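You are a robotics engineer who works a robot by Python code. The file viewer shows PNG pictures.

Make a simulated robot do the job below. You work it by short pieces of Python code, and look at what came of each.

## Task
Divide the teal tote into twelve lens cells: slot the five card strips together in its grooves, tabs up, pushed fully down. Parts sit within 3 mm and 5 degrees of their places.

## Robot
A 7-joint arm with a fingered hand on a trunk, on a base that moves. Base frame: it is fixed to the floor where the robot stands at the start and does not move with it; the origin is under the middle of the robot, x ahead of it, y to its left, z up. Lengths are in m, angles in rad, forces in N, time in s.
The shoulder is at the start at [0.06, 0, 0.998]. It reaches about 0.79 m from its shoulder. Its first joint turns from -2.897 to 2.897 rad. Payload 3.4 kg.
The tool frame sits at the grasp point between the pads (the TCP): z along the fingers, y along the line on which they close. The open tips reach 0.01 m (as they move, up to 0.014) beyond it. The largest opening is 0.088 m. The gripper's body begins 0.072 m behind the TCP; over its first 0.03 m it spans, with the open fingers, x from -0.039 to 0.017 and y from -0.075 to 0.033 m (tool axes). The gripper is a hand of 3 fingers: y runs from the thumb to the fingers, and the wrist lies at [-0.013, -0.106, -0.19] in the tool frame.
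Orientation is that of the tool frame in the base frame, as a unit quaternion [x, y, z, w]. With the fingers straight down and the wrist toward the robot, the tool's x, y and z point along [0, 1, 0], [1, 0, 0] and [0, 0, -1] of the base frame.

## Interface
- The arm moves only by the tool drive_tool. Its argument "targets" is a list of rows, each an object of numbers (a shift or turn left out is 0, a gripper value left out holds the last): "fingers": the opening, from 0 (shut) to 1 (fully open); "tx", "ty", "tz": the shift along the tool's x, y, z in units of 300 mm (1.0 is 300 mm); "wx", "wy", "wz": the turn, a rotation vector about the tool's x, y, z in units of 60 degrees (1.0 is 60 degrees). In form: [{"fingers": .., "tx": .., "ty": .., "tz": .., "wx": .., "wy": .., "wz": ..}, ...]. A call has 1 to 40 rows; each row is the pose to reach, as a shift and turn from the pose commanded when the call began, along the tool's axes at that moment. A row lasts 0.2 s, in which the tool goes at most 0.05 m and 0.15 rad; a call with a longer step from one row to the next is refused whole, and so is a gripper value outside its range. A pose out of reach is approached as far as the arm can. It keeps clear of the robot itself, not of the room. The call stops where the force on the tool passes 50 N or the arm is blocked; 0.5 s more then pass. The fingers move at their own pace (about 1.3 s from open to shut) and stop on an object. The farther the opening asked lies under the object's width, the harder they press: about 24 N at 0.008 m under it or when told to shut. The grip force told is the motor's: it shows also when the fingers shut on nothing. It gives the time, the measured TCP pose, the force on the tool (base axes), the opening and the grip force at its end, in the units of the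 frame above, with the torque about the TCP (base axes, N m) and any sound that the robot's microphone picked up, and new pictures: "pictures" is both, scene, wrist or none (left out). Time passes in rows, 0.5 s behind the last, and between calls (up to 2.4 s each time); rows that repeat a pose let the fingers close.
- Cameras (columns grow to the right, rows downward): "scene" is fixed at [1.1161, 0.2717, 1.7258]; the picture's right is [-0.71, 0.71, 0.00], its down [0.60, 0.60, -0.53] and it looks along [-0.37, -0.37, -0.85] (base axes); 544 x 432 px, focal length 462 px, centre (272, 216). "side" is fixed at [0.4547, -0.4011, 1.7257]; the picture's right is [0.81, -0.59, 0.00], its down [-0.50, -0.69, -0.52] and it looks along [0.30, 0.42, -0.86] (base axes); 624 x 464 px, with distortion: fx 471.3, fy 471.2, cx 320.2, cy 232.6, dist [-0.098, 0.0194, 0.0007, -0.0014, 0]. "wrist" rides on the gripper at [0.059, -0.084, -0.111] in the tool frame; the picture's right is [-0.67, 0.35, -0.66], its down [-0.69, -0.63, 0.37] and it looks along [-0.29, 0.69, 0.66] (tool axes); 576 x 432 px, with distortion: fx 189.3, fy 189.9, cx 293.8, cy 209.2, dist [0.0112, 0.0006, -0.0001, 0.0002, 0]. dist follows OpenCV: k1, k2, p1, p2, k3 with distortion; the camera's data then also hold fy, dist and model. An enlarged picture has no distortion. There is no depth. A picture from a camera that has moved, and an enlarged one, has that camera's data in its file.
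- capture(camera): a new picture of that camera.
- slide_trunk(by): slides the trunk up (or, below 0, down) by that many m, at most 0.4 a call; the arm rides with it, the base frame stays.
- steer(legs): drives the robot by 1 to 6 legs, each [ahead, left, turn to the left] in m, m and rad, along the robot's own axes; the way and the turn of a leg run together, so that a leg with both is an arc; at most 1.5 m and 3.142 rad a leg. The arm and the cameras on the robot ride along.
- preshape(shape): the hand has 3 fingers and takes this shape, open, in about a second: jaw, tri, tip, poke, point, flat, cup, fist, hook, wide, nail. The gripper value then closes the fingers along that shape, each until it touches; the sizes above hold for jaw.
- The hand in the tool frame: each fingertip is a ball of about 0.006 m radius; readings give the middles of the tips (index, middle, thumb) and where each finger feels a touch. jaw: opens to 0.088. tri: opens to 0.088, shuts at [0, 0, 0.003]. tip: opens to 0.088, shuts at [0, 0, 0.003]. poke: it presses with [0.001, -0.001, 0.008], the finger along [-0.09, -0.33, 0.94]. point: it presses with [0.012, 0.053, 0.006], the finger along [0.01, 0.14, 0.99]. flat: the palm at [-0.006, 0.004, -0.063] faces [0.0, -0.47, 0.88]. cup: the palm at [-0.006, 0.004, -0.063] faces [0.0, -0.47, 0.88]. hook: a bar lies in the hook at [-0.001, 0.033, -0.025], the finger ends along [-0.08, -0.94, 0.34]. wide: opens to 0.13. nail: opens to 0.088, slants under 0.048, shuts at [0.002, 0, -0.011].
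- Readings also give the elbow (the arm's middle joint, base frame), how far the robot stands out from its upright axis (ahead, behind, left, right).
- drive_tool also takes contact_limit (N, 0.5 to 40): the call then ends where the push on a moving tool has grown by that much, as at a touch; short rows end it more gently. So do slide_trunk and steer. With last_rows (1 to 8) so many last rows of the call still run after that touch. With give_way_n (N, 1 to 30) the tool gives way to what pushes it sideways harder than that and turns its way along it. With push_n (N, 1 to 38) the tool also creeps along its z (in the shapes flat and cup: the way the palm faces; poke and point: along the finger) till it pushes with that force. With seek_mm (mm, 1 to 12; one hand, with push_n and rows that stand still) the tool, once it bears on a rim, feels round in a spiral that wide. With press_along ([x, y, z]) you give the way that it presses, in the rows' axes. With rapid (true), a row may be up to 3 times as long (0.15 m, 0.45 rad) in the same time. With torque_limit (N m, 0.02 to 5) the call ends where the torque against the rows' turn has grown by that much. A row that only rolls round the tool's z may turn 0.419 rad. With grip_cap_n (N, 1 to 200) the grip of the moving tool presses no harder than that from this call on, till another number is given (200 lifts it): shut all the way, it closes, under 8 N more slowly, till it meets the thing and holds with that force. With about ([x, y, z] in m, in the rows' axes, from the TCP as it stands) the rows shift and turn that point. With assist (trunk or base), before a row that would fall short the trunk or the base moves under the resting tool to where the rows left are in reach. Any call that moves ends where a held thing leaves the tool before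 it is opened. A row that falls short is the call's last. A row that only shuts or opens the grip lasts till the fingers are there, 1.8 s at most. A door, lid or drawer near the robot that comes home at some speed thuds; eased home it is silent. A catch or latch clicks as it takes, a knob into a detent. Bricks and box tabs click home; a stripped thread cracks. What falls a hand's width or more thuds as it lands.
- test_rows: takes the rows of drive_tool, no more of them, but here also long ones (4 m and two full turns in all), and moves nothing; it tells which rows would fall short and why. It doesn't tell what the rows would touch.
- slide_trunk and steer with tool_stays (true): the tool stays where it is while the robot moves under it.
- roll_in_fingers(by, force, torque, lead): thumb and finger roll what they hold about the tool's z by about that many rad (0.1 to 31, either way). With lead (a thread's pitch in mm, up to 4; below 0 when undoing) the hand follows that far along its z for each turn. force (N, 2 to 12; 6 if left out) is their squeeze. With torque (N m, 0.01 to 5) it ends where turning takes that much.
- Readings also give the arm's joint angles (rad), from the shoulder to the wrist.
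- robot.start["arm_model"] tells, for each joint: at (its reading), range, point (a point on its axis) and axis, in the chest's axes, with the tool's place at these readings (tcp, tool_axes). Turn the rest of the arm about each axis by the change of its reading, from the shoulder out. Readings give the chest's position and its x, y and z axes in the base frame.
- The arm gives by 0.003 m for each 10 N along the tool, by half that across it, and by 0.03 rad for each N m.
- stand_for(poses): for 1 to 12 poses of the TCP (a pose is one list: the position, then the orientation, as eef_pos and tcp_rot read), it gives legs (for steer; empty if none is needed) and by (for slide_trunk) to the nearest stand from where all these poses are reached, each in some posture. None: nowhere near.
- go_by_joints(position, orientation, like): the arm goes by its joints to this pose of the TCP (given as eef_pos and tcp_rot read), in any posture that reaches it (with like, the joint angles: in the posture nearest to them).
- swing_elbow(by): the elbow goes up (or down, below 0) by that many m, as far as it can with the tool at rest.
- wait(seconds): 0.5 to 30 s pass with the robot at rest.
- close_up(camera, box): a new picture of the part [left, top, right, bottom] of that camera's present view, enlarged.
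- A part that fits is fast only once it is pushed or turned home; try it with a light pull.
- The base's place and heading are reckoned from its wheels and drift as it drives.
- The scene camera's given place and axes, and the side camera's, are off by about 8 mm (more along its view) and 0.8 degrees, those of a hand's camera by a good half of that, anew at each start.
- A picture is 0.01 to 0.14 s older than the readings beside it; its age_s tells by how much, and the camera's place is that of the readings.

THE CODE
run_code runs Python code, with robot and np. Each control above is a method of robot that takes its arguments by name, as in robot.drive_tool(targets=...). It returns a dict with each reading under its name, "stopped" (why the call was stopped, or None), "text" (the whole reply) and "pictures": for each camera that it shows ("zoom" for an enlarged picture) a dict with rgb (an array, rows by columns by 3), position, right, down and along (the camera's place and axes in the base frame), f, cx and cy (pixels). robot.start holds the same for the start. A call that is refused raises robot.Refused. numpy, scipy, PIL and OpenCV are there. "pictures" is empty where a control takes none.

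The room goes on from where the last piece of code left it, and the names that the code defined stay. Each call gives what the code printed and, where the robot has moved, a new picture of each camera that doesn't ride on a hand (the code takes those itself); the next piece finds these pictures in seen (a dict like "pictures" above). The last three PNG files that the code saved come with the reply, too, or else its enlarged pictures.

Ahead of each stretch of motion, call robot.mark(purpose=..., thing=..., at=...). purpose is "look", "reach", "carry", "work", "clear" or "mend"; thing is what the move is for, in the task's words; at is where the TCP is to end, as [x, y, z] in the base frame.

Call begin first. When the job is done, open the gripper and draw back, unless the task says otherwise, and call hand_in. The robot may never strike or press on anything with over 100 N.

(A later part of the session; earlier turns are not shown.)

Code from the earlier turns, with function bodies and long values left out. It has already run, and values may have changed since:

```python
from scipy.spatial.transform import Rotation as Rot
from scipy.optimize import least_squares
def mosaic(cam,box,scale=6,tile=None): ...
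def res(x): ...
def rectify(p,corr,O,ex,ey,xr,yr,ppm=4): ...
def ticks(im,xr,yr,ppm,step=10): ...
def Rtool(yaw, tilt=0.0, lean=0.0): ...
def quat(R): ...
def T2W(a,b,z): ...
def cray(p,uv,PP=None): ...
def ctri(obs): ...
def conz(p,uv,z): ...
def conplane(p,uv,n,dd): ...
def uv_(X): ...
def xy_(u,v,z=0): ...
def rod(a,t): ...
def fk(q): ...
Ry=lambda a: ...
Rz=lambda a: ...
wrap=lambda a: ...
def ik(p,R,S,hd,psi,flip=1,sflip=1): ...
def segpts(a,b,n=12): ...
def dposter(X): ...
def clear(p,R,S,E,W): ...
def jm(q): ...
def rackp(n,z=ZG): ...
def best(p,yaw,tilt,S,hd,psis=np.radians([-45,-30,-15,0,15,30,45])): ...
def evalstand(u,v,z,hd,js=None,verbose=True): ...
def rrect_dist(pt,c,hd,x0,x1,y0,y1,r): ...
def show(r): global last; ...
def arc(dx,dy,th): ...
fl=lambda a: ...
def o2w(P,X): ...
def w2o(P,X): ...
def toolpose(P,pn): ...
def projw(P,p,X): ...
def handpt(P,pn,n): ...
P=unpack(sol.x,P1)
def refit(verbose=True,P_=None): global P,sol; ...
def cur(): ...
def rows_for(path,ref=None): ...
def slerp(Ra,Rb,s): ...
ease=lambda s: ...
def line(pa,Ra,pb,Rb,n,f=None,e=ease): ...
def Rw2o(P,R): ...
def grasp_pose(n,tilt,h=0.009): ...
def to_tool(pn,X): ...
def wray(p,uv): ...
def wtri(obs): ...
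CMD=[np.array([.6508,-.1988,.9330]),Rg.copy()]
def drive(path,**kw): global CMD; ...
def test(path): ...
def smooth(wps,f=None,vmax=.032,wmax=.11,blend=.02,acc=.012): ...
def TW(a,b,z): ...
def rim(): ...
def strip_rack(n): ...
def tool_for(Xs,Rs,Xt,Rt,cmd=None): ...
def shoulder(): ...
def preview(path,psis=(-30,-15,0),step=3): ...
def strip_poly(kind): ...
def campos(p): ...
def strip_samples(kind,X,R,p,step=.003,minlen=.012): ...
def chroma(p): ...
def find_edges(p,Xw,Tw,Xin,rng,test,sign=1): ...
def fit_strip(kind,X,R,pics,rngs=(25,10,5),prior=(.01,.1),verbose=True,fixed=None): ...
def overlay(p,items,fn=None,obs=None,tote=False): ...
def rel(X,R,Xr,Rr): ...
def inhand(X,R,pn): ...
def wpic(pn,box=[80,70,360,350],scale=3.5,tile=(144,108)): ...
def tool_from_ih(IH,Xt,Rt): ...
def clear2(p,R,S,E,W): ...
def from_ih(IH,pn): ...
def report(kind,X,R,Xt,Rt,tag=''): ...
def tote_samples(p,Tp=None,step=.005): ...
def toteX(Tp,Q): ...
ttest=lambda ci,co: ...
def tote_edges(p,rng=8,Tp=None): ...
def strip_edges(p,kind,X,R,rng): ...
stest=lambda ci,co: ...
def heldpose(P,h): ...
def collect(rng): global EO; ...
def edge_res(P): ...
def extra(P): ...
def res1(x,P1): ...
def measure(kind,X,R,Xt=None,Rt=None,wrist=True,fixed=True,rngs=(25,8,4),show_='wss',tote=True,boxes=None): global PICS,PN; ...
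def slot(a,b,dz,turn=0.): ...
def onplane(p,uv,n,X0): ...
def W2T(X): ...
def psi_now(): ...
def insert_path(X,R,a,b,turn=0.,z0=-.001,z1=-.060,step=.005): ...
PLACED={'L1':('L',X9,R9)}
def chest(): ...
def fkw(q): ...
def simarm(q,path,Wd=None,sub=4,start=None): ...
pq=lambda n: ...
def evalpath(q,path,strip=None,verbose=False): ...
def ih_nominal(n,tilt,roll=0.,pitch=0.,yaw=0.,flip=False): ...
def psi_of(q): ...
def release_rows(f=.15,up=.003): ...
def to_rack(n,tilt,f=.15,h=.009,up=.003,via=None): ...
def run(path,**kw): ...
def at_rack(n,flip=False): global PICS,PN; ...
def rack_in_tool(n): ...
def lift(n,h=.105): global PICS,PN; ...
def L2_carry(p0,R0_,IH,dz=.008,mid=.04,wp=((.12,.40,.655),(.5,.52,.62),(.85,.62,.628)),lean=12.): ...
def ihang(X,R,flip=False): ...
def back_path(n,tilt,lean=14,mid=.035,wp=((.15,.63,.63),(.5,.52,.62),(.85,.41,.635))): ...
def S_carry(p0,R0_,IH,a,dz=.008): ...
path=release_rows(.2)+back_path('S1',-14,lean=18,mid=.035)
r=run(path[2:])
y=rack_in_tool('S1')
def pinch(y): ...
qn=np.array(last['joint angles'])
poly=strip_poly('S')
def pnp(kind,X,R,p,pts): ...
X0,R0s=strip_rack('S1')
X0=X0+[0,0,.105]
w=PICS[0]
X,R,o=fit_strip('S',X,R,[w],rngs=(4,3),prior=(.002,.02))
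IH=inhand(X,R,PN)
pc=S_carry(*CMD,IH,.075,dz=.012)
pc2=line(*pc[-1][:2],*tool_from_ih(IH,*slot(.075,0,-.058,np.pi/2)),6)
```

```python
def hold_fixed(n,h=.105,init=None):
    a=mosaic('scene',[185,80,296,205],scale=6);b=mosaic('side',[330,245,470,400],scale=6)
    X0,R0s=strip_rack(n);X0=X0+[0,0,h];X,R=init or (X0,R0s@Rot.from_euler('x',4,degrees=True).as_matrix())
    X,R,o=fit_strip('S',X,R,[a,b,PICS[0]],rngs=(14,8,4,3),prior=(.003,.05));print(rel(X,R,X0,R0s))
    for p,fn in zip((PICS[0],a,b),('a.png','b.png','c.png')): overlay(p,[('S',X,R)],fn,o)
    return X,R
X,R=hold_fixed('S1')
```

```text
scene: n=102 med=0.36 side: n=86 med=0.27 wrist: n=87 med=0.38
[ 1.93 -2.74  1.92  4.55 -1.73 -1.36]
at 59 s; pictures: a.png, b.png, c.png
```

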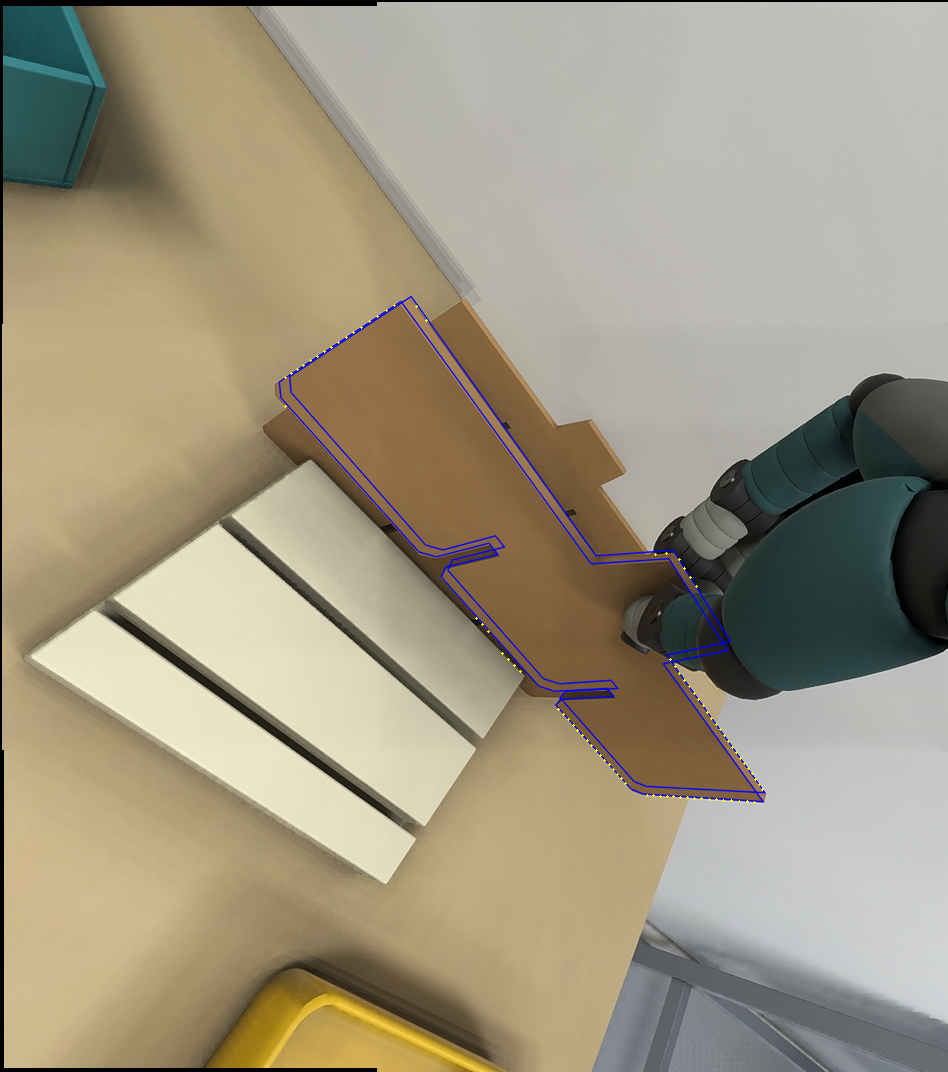

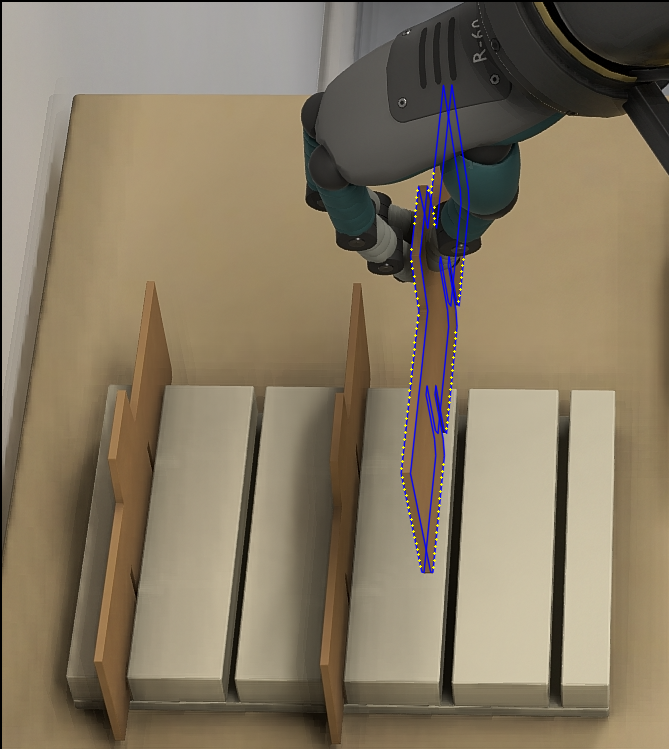

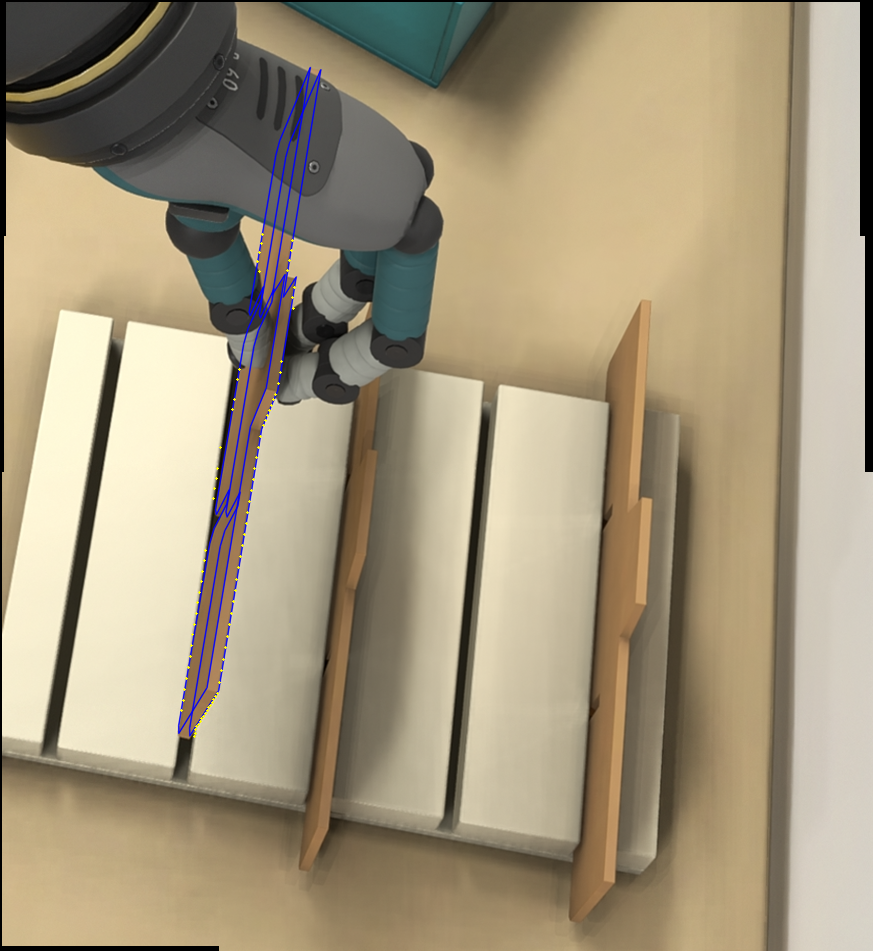

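```python
IH=inhand(X,R,PN)
pc=S_carry(*CMD,IH,.075,dz=.009);pc.append(pc[-1])
r=run(pc);print(r['fingertips'])
X,R=measure('S',*slot(.075,0,.009,np.pi/2),rngs=(30,15,6,4));report('S',X,R,*slot(.075,0,0,np.pi/2));ihang(X,R)
```

```text
t 64.0 stop None pos [1.0127 0.0157 0.9917] rot [ 0.568  0.811 -0.047  0.134] F [0.2 0.  0.2] T [-0.05  0.03 -0.02] w 0.0 gf 24.4
  q [ 0.37   1.075  1.1    1.271 -1.1    0.572 -0.173] elbow [ 0.5805 -0.0175  1.2239] chest [0.357  0.1826 1.1147] base [ 0.3571  0.1826 -0.536 ]
   {'touch': [[0.0045, 0.003, 0.0031], [-0.0094, 0.0003, 0.0033], [-0.0002, -0.0012, 0.0013]], "joints allow a turn about the tool's z of": [1.92, -0.698]}
  err mm [ 0.7188  1.749  -1.2982] rad [-0.0013 -0.0016  0.0031]
[[0.0049, 0.0048, 0.003], [-0.01, 0.0043, 0.003], [-0.0004, -0.0041, 0.0022]]
s:wrist 121/0.08 s:scene 115/0.20 s:side 130/0.22 t:wrist 35/0.30 t:scene 150/0.20 t:side 119/0.18
tote moved [ 0.01 -0.02  0.02] pose err [ 0.0002 -0.0002 -0.0001  0.0006  0.0008 -0.0004]
in hand [ 0.0006 -0.0002  0.0098] [ 3.04 15.52  6.15]
 [ 0.98 -1.88  7.35 -2.15 -0.14 -4.9 ] bottom ends [1.4 3.7 7. ] [  0.7 -11.5   7.8]
normal in tool: yaw 5.67 roll 3.83
at 64 s; pictures: scene, side, a.png, b.png, c.png
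```

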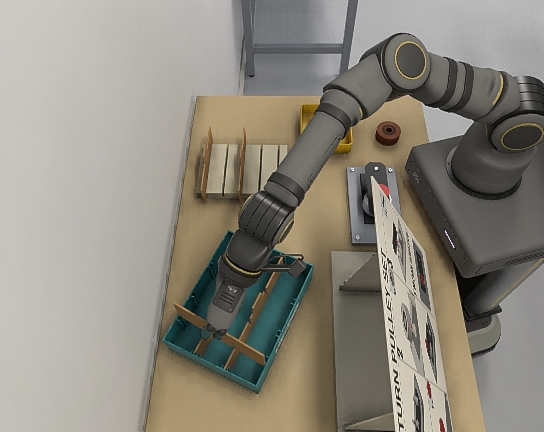

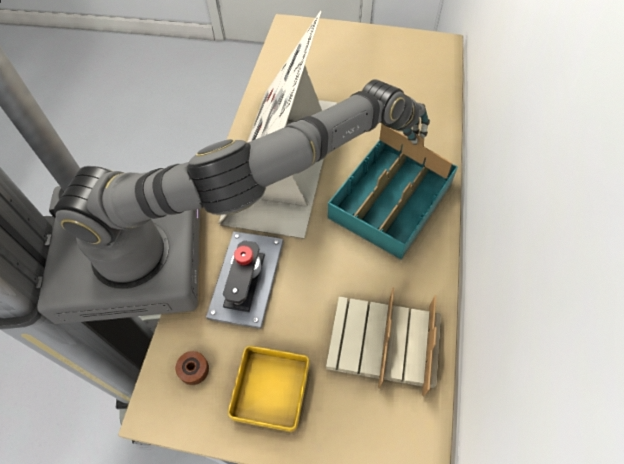

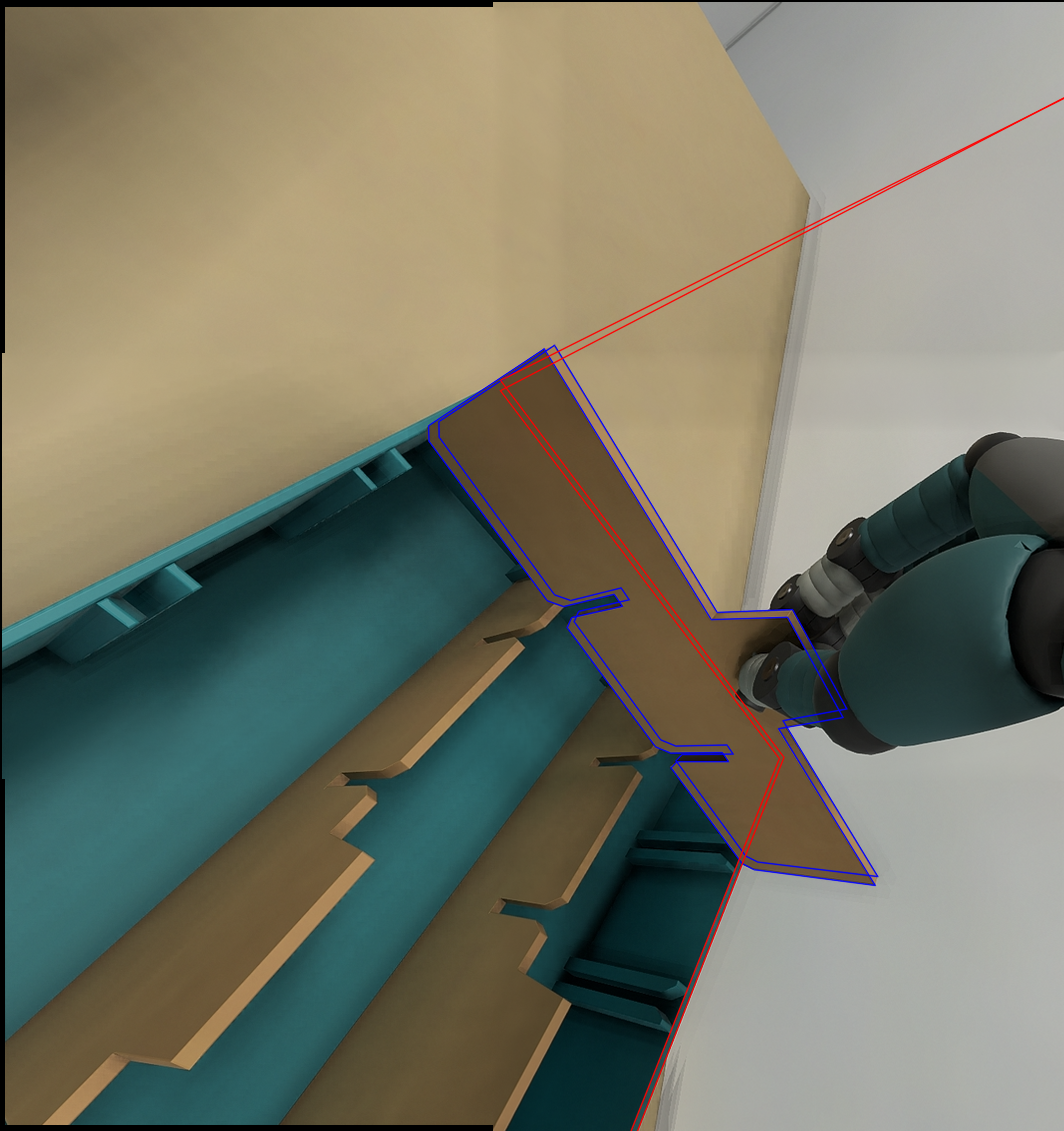

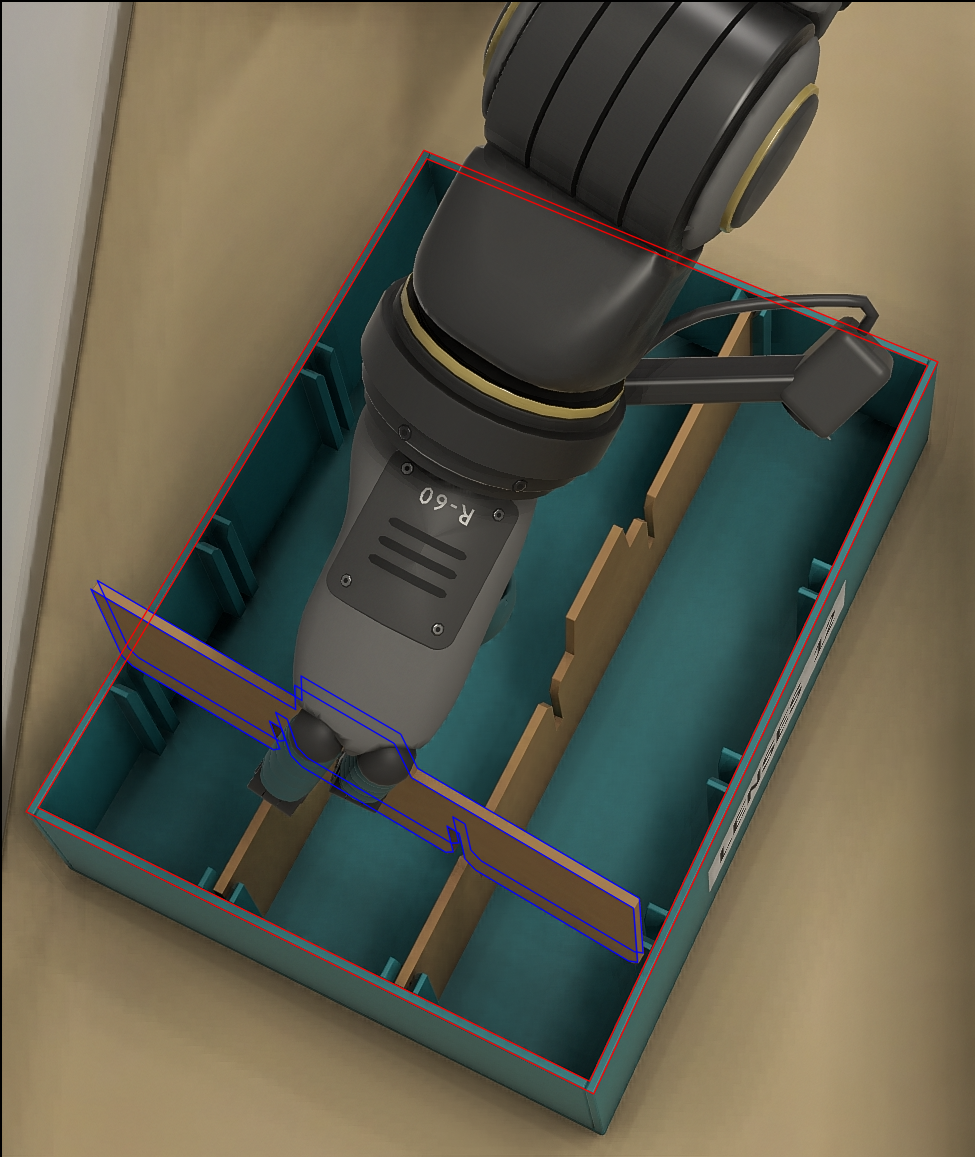

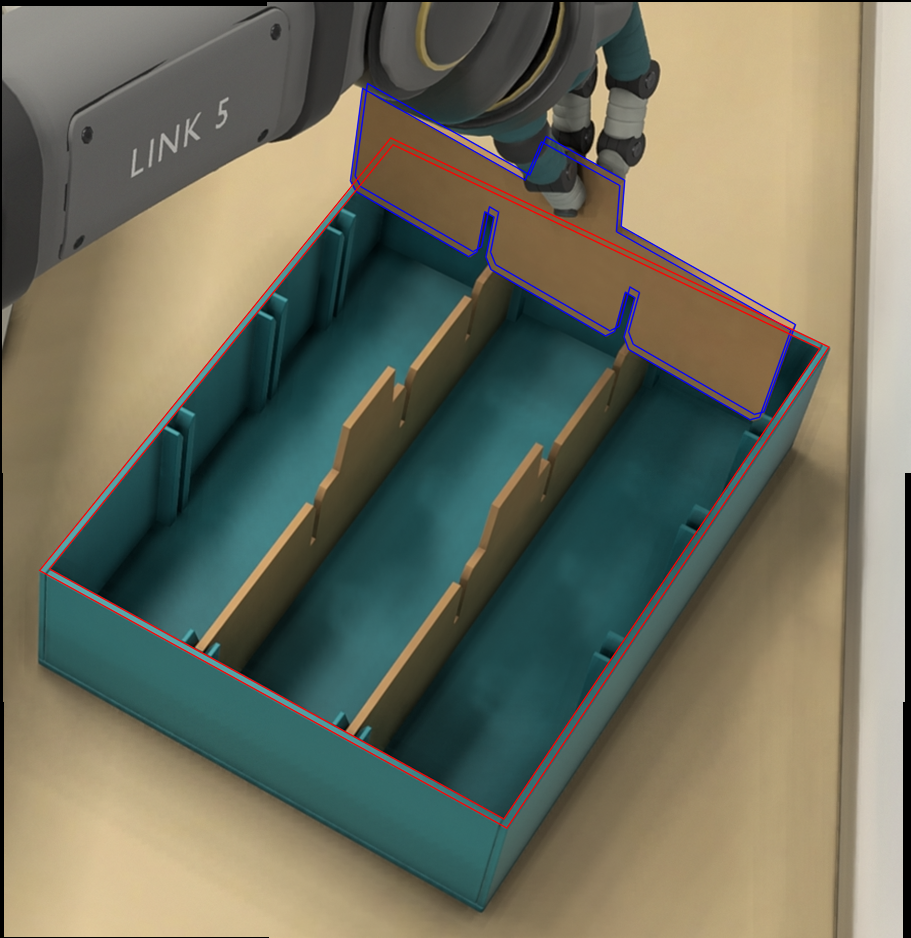

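```python
def align(kind,X,R,a,b,turn,dz=.002,n=4):
    ph,Rh=tool_for(X,R,*slot(a,b,dz,turn));path=line(*CMD,ph,Rh,n)+[(ph,Rh,None)]
    evalpath(np.array(last['joint angles']),path+line(ph,Rh,*tool_for(X,R,*slot(a,b,-.058,turn)),4))
    r=run(path);print(r['fingertips'])
    X,R=measure(kind,*slot(a,b,dz,turn),rngs=(25,12,6,4));report(kind,X,R,*slot(a,b,0,turn));ihang(X,R);return X,R
X,R=align('S',X,R,.075,0,np.pi/2)
```

```text
n 9 end q [ 0.35  1.22  1.07  1.23 -1.12  0.53 -0.31] min[fore,wrist,cam|wall wrist,cam|joint,q6,strip] [0.073 0.167 0.137 0.188 0.225 0.84  0.531 9.   ] dq 0.06
t 65.3 stop None pos [1.0108 0.0148 0.987 ] rot [ 0.53   0.837 -0.056  0.123] F [-0.8  0.4 -0.8] T [-0.01 -0.03  0.  ] w 0.0 gf 23.9
  q [ 0.37   1.141  1.159  1.203 -1.049  0.653 -0.356] elbow [ 0.586  -0.0187  1.2092] chest [0.3577 0.183  1.1141] base [ 0.3571  0.1826 -0.536 ]
   {'touch': [[0.0057, 0.0025, 0.0023], [-0.0101, 0.001, 0.0027], [-0.0002, -0.0008, 0.0021]], "joints allow a turn about the tool's z of": [2.094, -0.524]}
  err mm [-0.0879  2.3949 -0.7119] rad [0.0036 0.0024 0.0052]
[[0.0049, 0.0048, 0.003], [-0.01, 0.0043, 0.003], [-0.0004, -0.0041, 0.0022]]
s:wrist 124/0.14 s:scene 112/0.19 s:side 133/0.18 t:wrist 32/0.31 t:scene 146/0.20 t:side 118/0.18
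tote moved [-0. -0. -0.] pose err [ 0.0002 -0.0017  0.0003 -0.0003  0.001  -0.0009]
in hand [0.0012 0.0005 0.0099] [ 3.11 15.46  5.74]
 [ 0.06  0.3   2.72  0.28 -0.21  0.49] bottom ends [ 0.3 -0.2  2.4] [0.2 1.3 3. ]
normal in tool: yaw 5.26 roll 3.84
at 65 s; pictures: scene, side, a.png, b.png, c.png
```

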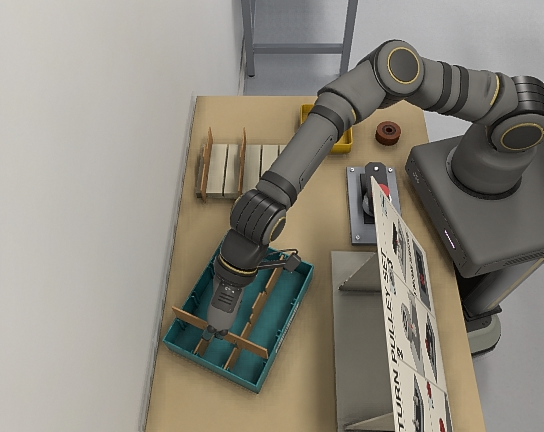

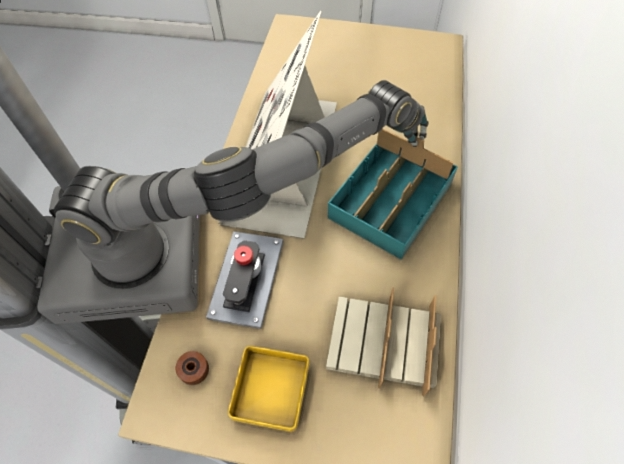

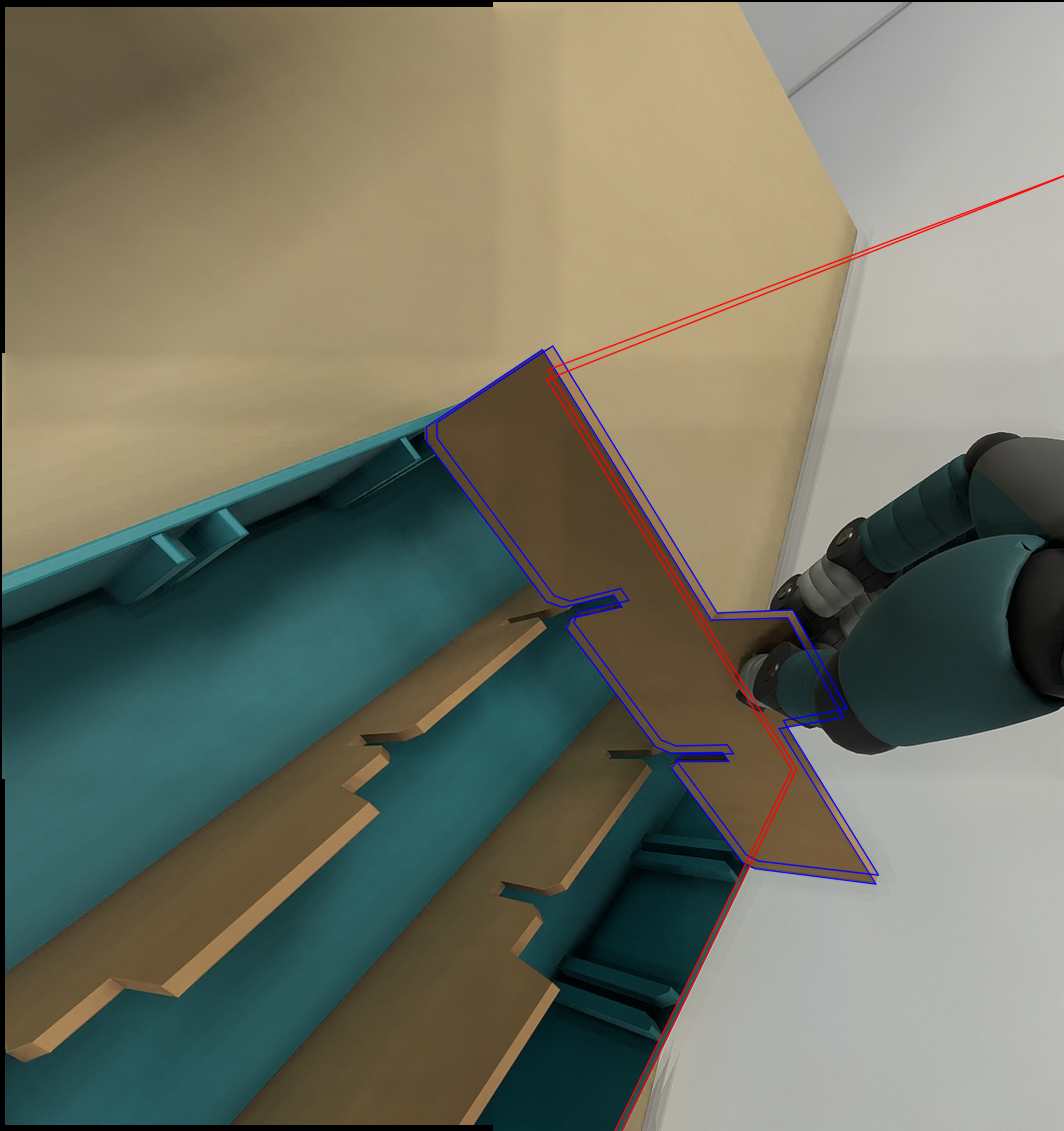

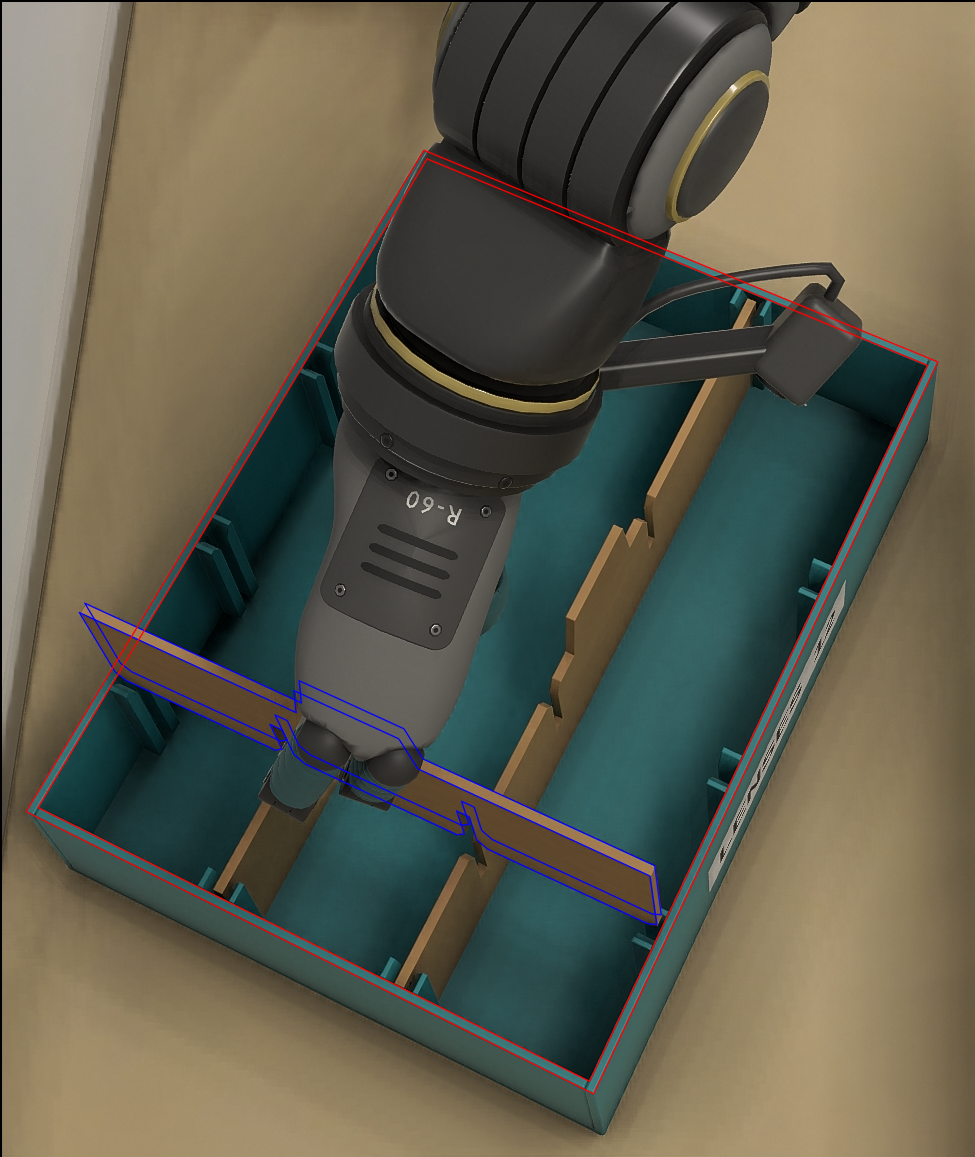

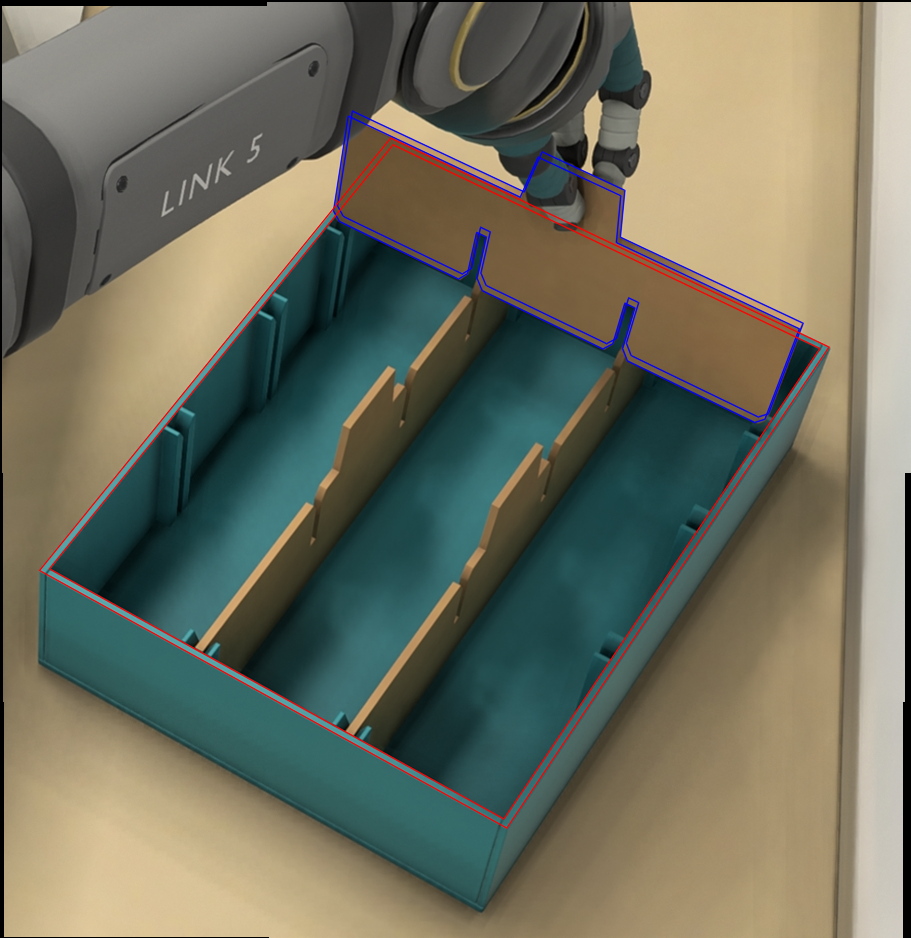

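```python
def insertS(X,R,a,name):
    path=insert_path(X,R,a,0,np.pi/2,z0=.001)
    robot.mark(purpose='work',thing=name+' into the grooves and notches',at=fl(path[-1][0]))
    z0=CMD[0][2];zs=(Rz(0)@(X-slot(a,0,0,np.pi/2)[0]))[2]
    r=run(path,contact_limit=9)
    dz=max(-.056,zs+r['eef_pos'][2]-z0)
    X,R=measure('S',*slot(a,0,dz,np.pi/2),rngs=(15,6,4));report('S',X,R,*slot(a,0,0,np.pi/2));return X,R
X,R=insertS(X,R,.075,'first short card strip')
```

```text
t 68.4 stop None pos [1.0106 0.0127 0.9287] rot [ 0.535  0.833 -0.058  0.129] F [ 0.5 -0.6  7. ] T [ 0.01 -0.05 -0.04] w 0.0 gf 23.9
  q [ 0.351  1.222  1.07   1.236 -1.152  0.52  -0.279] elbow [ 0.5884 -0.0247  1.1871] chest [0.3558 0.1835 1.1158] base [ 0.3571  0.1826 -0.536 ]
   {'touch': [[0.0051, 0.0024, 0.0027], [-0.0102, 0.0015, 0.0029], [-0.0015, -0.0008, 0.0012]], "joints allow a turn about the tool's z of": [0.0, -0.698]}
  err mm [-0.537   0.2444  3.7185] rad [-0.0035 -0.0013  0.0014]
s:wrist 74/0.09 s:scene 49/0.06 s:side 89/0.13 t:wrist 64/0.07 t:scene 151/0.12 t:side 132/0.16
tote moved [ 0.01 -0.09 -0.01] pose err [ 0.0025 -0.0021  0.0003 -0.0003  0.0003  0.0003]
in hand [ 0.0034 -0.0005  0.0094] [ 3.5  15.89  5.55]
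 [ -0.92   0.18 -55.7    0.32   0.07   0.01] bottom ends [ -1.    0.5 -55.6] [ -1.    0.5 -55.8]
at 68 s; pictures: scene, side, a.png, b.png, c.png
```

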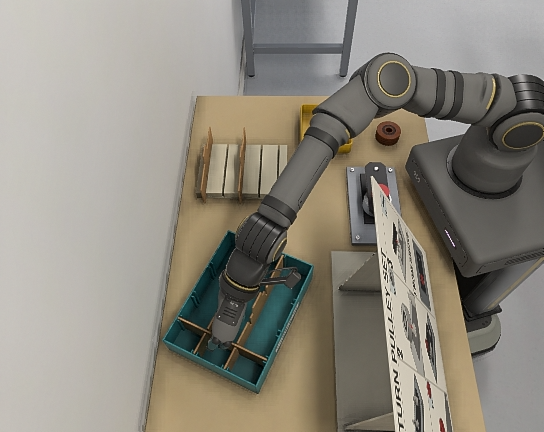

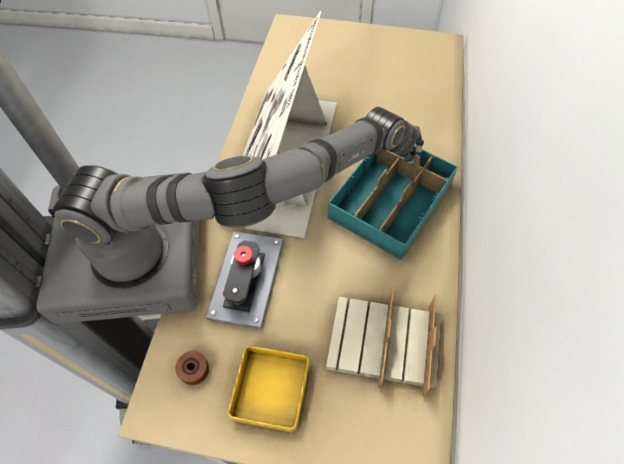

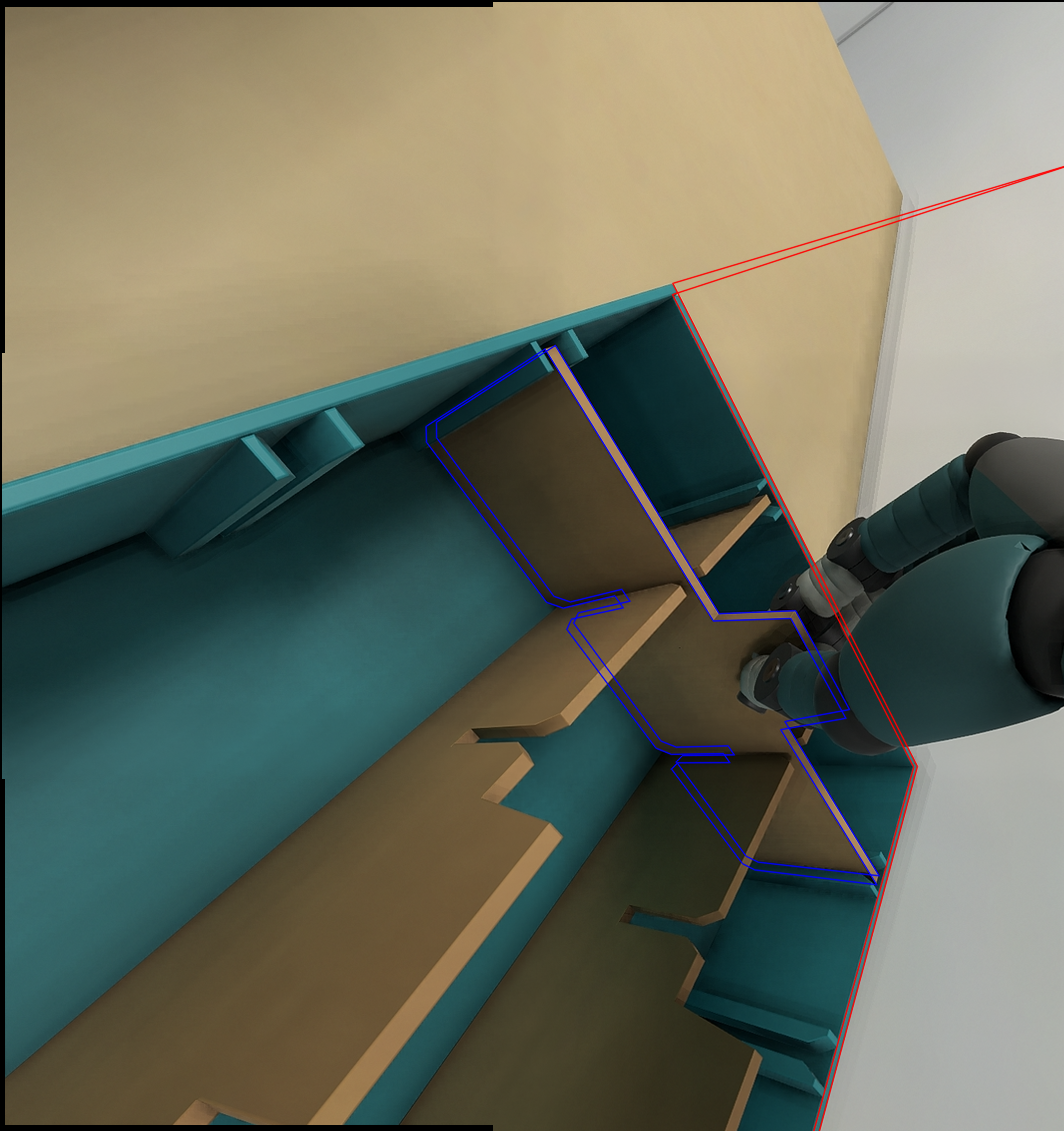

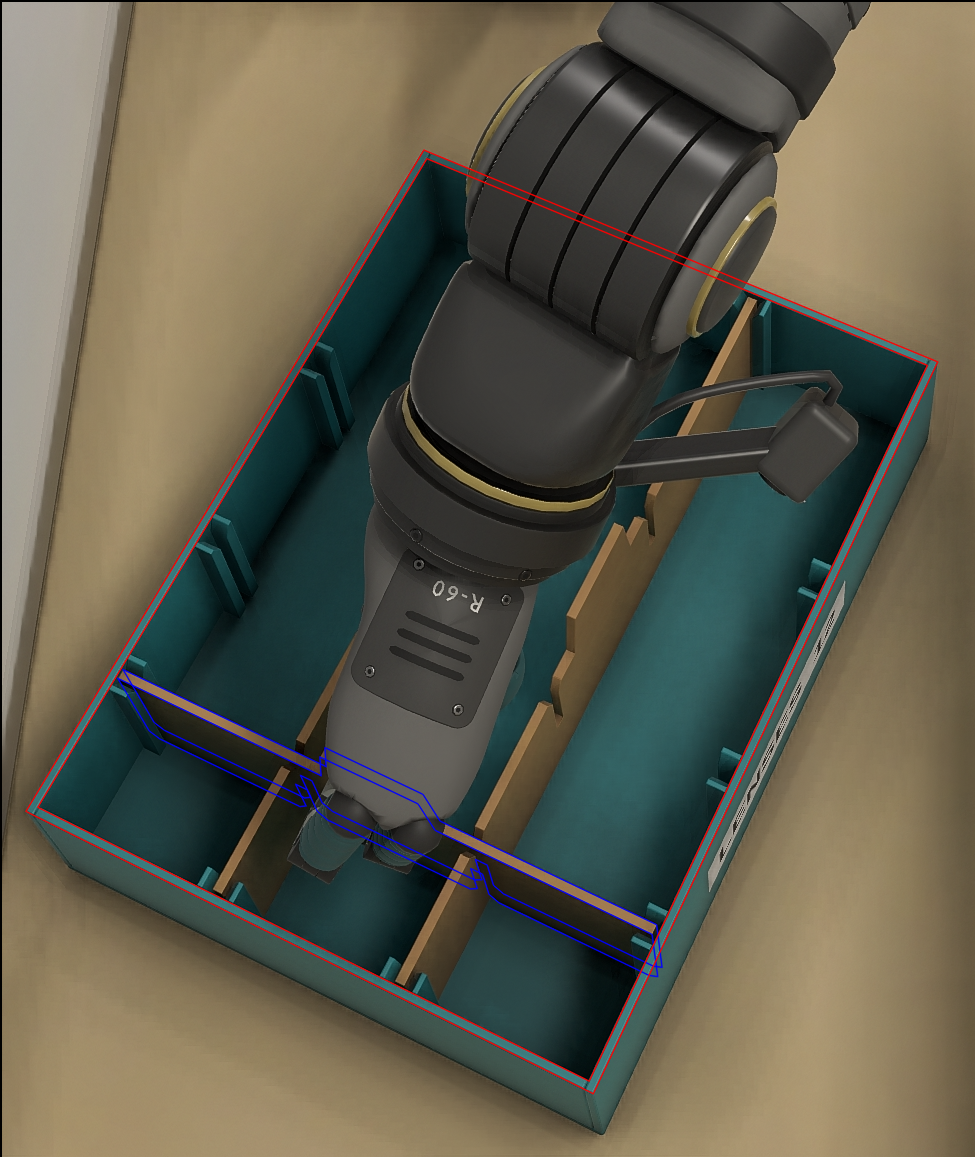

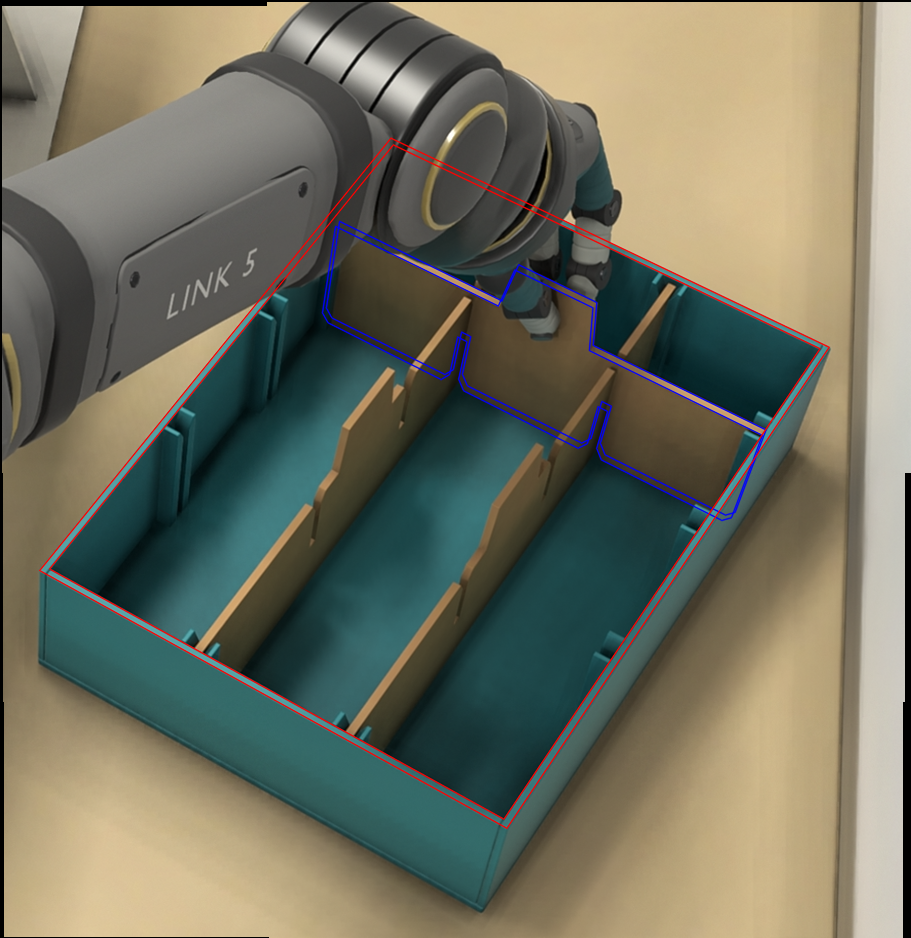

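```python
PLACED['S1']=('S',X,R)
def S_full(p0,R0_,IH,a,dz=.011,h=.108):
    ph,Rh=tool_from_ih(IH,*slot(a,0,dz,np.pi/2));pu=p0+[0,0,h];pe=np.r_[ph[:2],pu[2]]
    pre=[(p0+[0,0,z],R0_,None) for z in (.004,.011)]
    pc=smooth([(p0+[0,0,.011],R0_),(pu,R0_),(pe,Rh),(ph,Rh)],blend=.02,vmax=.032,wmax=.11,acc=.011)
    return pre+pc+[pc[-1]]
qn=np.array(last['joint angles'])
for tilt in (-6,-10,-14):
    pa=to_rack('S2',tilt);print(tilt);Q=evalpath(qn,pa)
    IH=ih_nominal('S2',tilt,roll=3,yaw=-4);pc=S_full(*pa[-1][:2],IH,.028);evalpath(Q[-1],pc+line(*pc[-1][:2],*tool_from_ih(IH,*slot(.025,0,-.058,np.pi/2)),6),('S',IH))
path=to_rack('S2',-10)
robot.mark(purpose='clear',thing='first short card strip',at=fl(path[1][0]))
r=run(path[:2])
robot.mark(purpose='reach',thing='second short card strip',at=fl(path[-1][0]))
r=run(path[2:]);print(r['fingertips'])
at_rack('S2');y=rack_in_tool('S2')
```

```text
-6
  n 23 end q [ 0.87  0.6   0.55  1.85 -1.26  0.27  0.92] min[fore,wrist,cam|wall wrist,cam|joint,q6,strip] [0.073 0.143 0.123 0.19  0.215 0.713 0.273 9.   ] dq 0.14
  n 28 end q [ 0.54  1.21  1.15  1.37 -0.96  0.56 -0.4 ] min[fore,wrist,cam|wall wrist,cam|joint,q6,strip] [0.103 0.174 0.114 0.183 0.215 0.714 0.282 0.053] dq 0.12
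-10
  n 23 end q [ 0.81  0.59  0.52  1.86 -1.38  0.32  1.03] min[fore,wrist,cam|wall wrist,cam|joint,q6,strip] [0.073 0.14  0.123 0.19  0.215 0.707 0.322 9.   ] dq 0.14
  n 28 end q [ 0.53  1.15  1.09  1.43 -1.01  0.49 -0.32] min[fore,wrist,cam|wall wrist,cam|joint,q6,strip] [0.095 0.161 0.108 0.196 0.215 0.708 0.329 0.053] dq 0.13
-14
  n 23 end q [ 0.77  0.59  0.51  1.86 -1.48  0.39  1.11] min[fore,wrist,cam|wall wrist,cam|joint,q6,strip] [0.073 0.138 0.123 0.19  0.215 0.704 0.386 9.   ] dq 0.14
  n 28 end q [ 0.5   1.08  1.02  1.48 -1.08  0.41 -0.22] min[fore,wrist,cam|wall wrist,cam|joint,q6,strip] [0.086 0.149 0.103 0.208 0.215 0.704 0.39  0.053] dq 0.14
t 69.4 stop None pos [1.0108 0.0129 0.9277] rot [ 0.533  0.834 -0.057  0.127] F [ 0.   0.7 -0.9] T [0.02 0.   0.01] w 0.0102 gf 0.1
  q [ 0.353  1.22   1.072  1.237 -1.148  0.524 -0.283] elbow [ 0.5923 -0.024   1.1919] chest [0.3581 0.1821 1.1173] base [ 0.3571  0.1826 -0.536 ]
   {"joints allow a turn about the tool's z of": [0.0, -0.698]}
  err mm [-0.337   0.4444 -0.2815] rad [-0.0001  0.0015  0.0058]
t 73.9 stop None pos [ 0.7114 -0.2529  0.9323] rot [ 0.927  0.363 -0.083  0.034] F [-0.4  0.   0. ] T [-0.01  0.01 -0.03] w 0.014 gf 0.2
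  q [ 0.78   0.578  0.482  1.866 -1.386  0.302  1.047] elbow [ 0.4665 -0.0064  1.319 ] chest [0.3559 0.1824 1.1159] base [ 0.3571  0.1826 -0.536 ]
   {"joints allow a turn about the tool's z of": [2.269, 0.0]}
  err mm [-0.474   0.2671 -0.2239] rad [-0.0055  0.0019  0.0057]
[[0.0045, 0.0139, 0.0021], [-0.0097, 0.0131, 0.0032], [0.0002, -0.013, 0.0023]]
tab centre in tool [[-0.0032  0.     -0.01  ]]
 wrist: n=86 med=0.08
in tool [ 0.0028 -0.0005  0.0114] normal [ 0.0032 -1.     -0.0035]
grip point in tool [ 0.0012 -0.0004  0.0026]
at 74 s; pictures: scene, side, a.png, b.png, c.png
```

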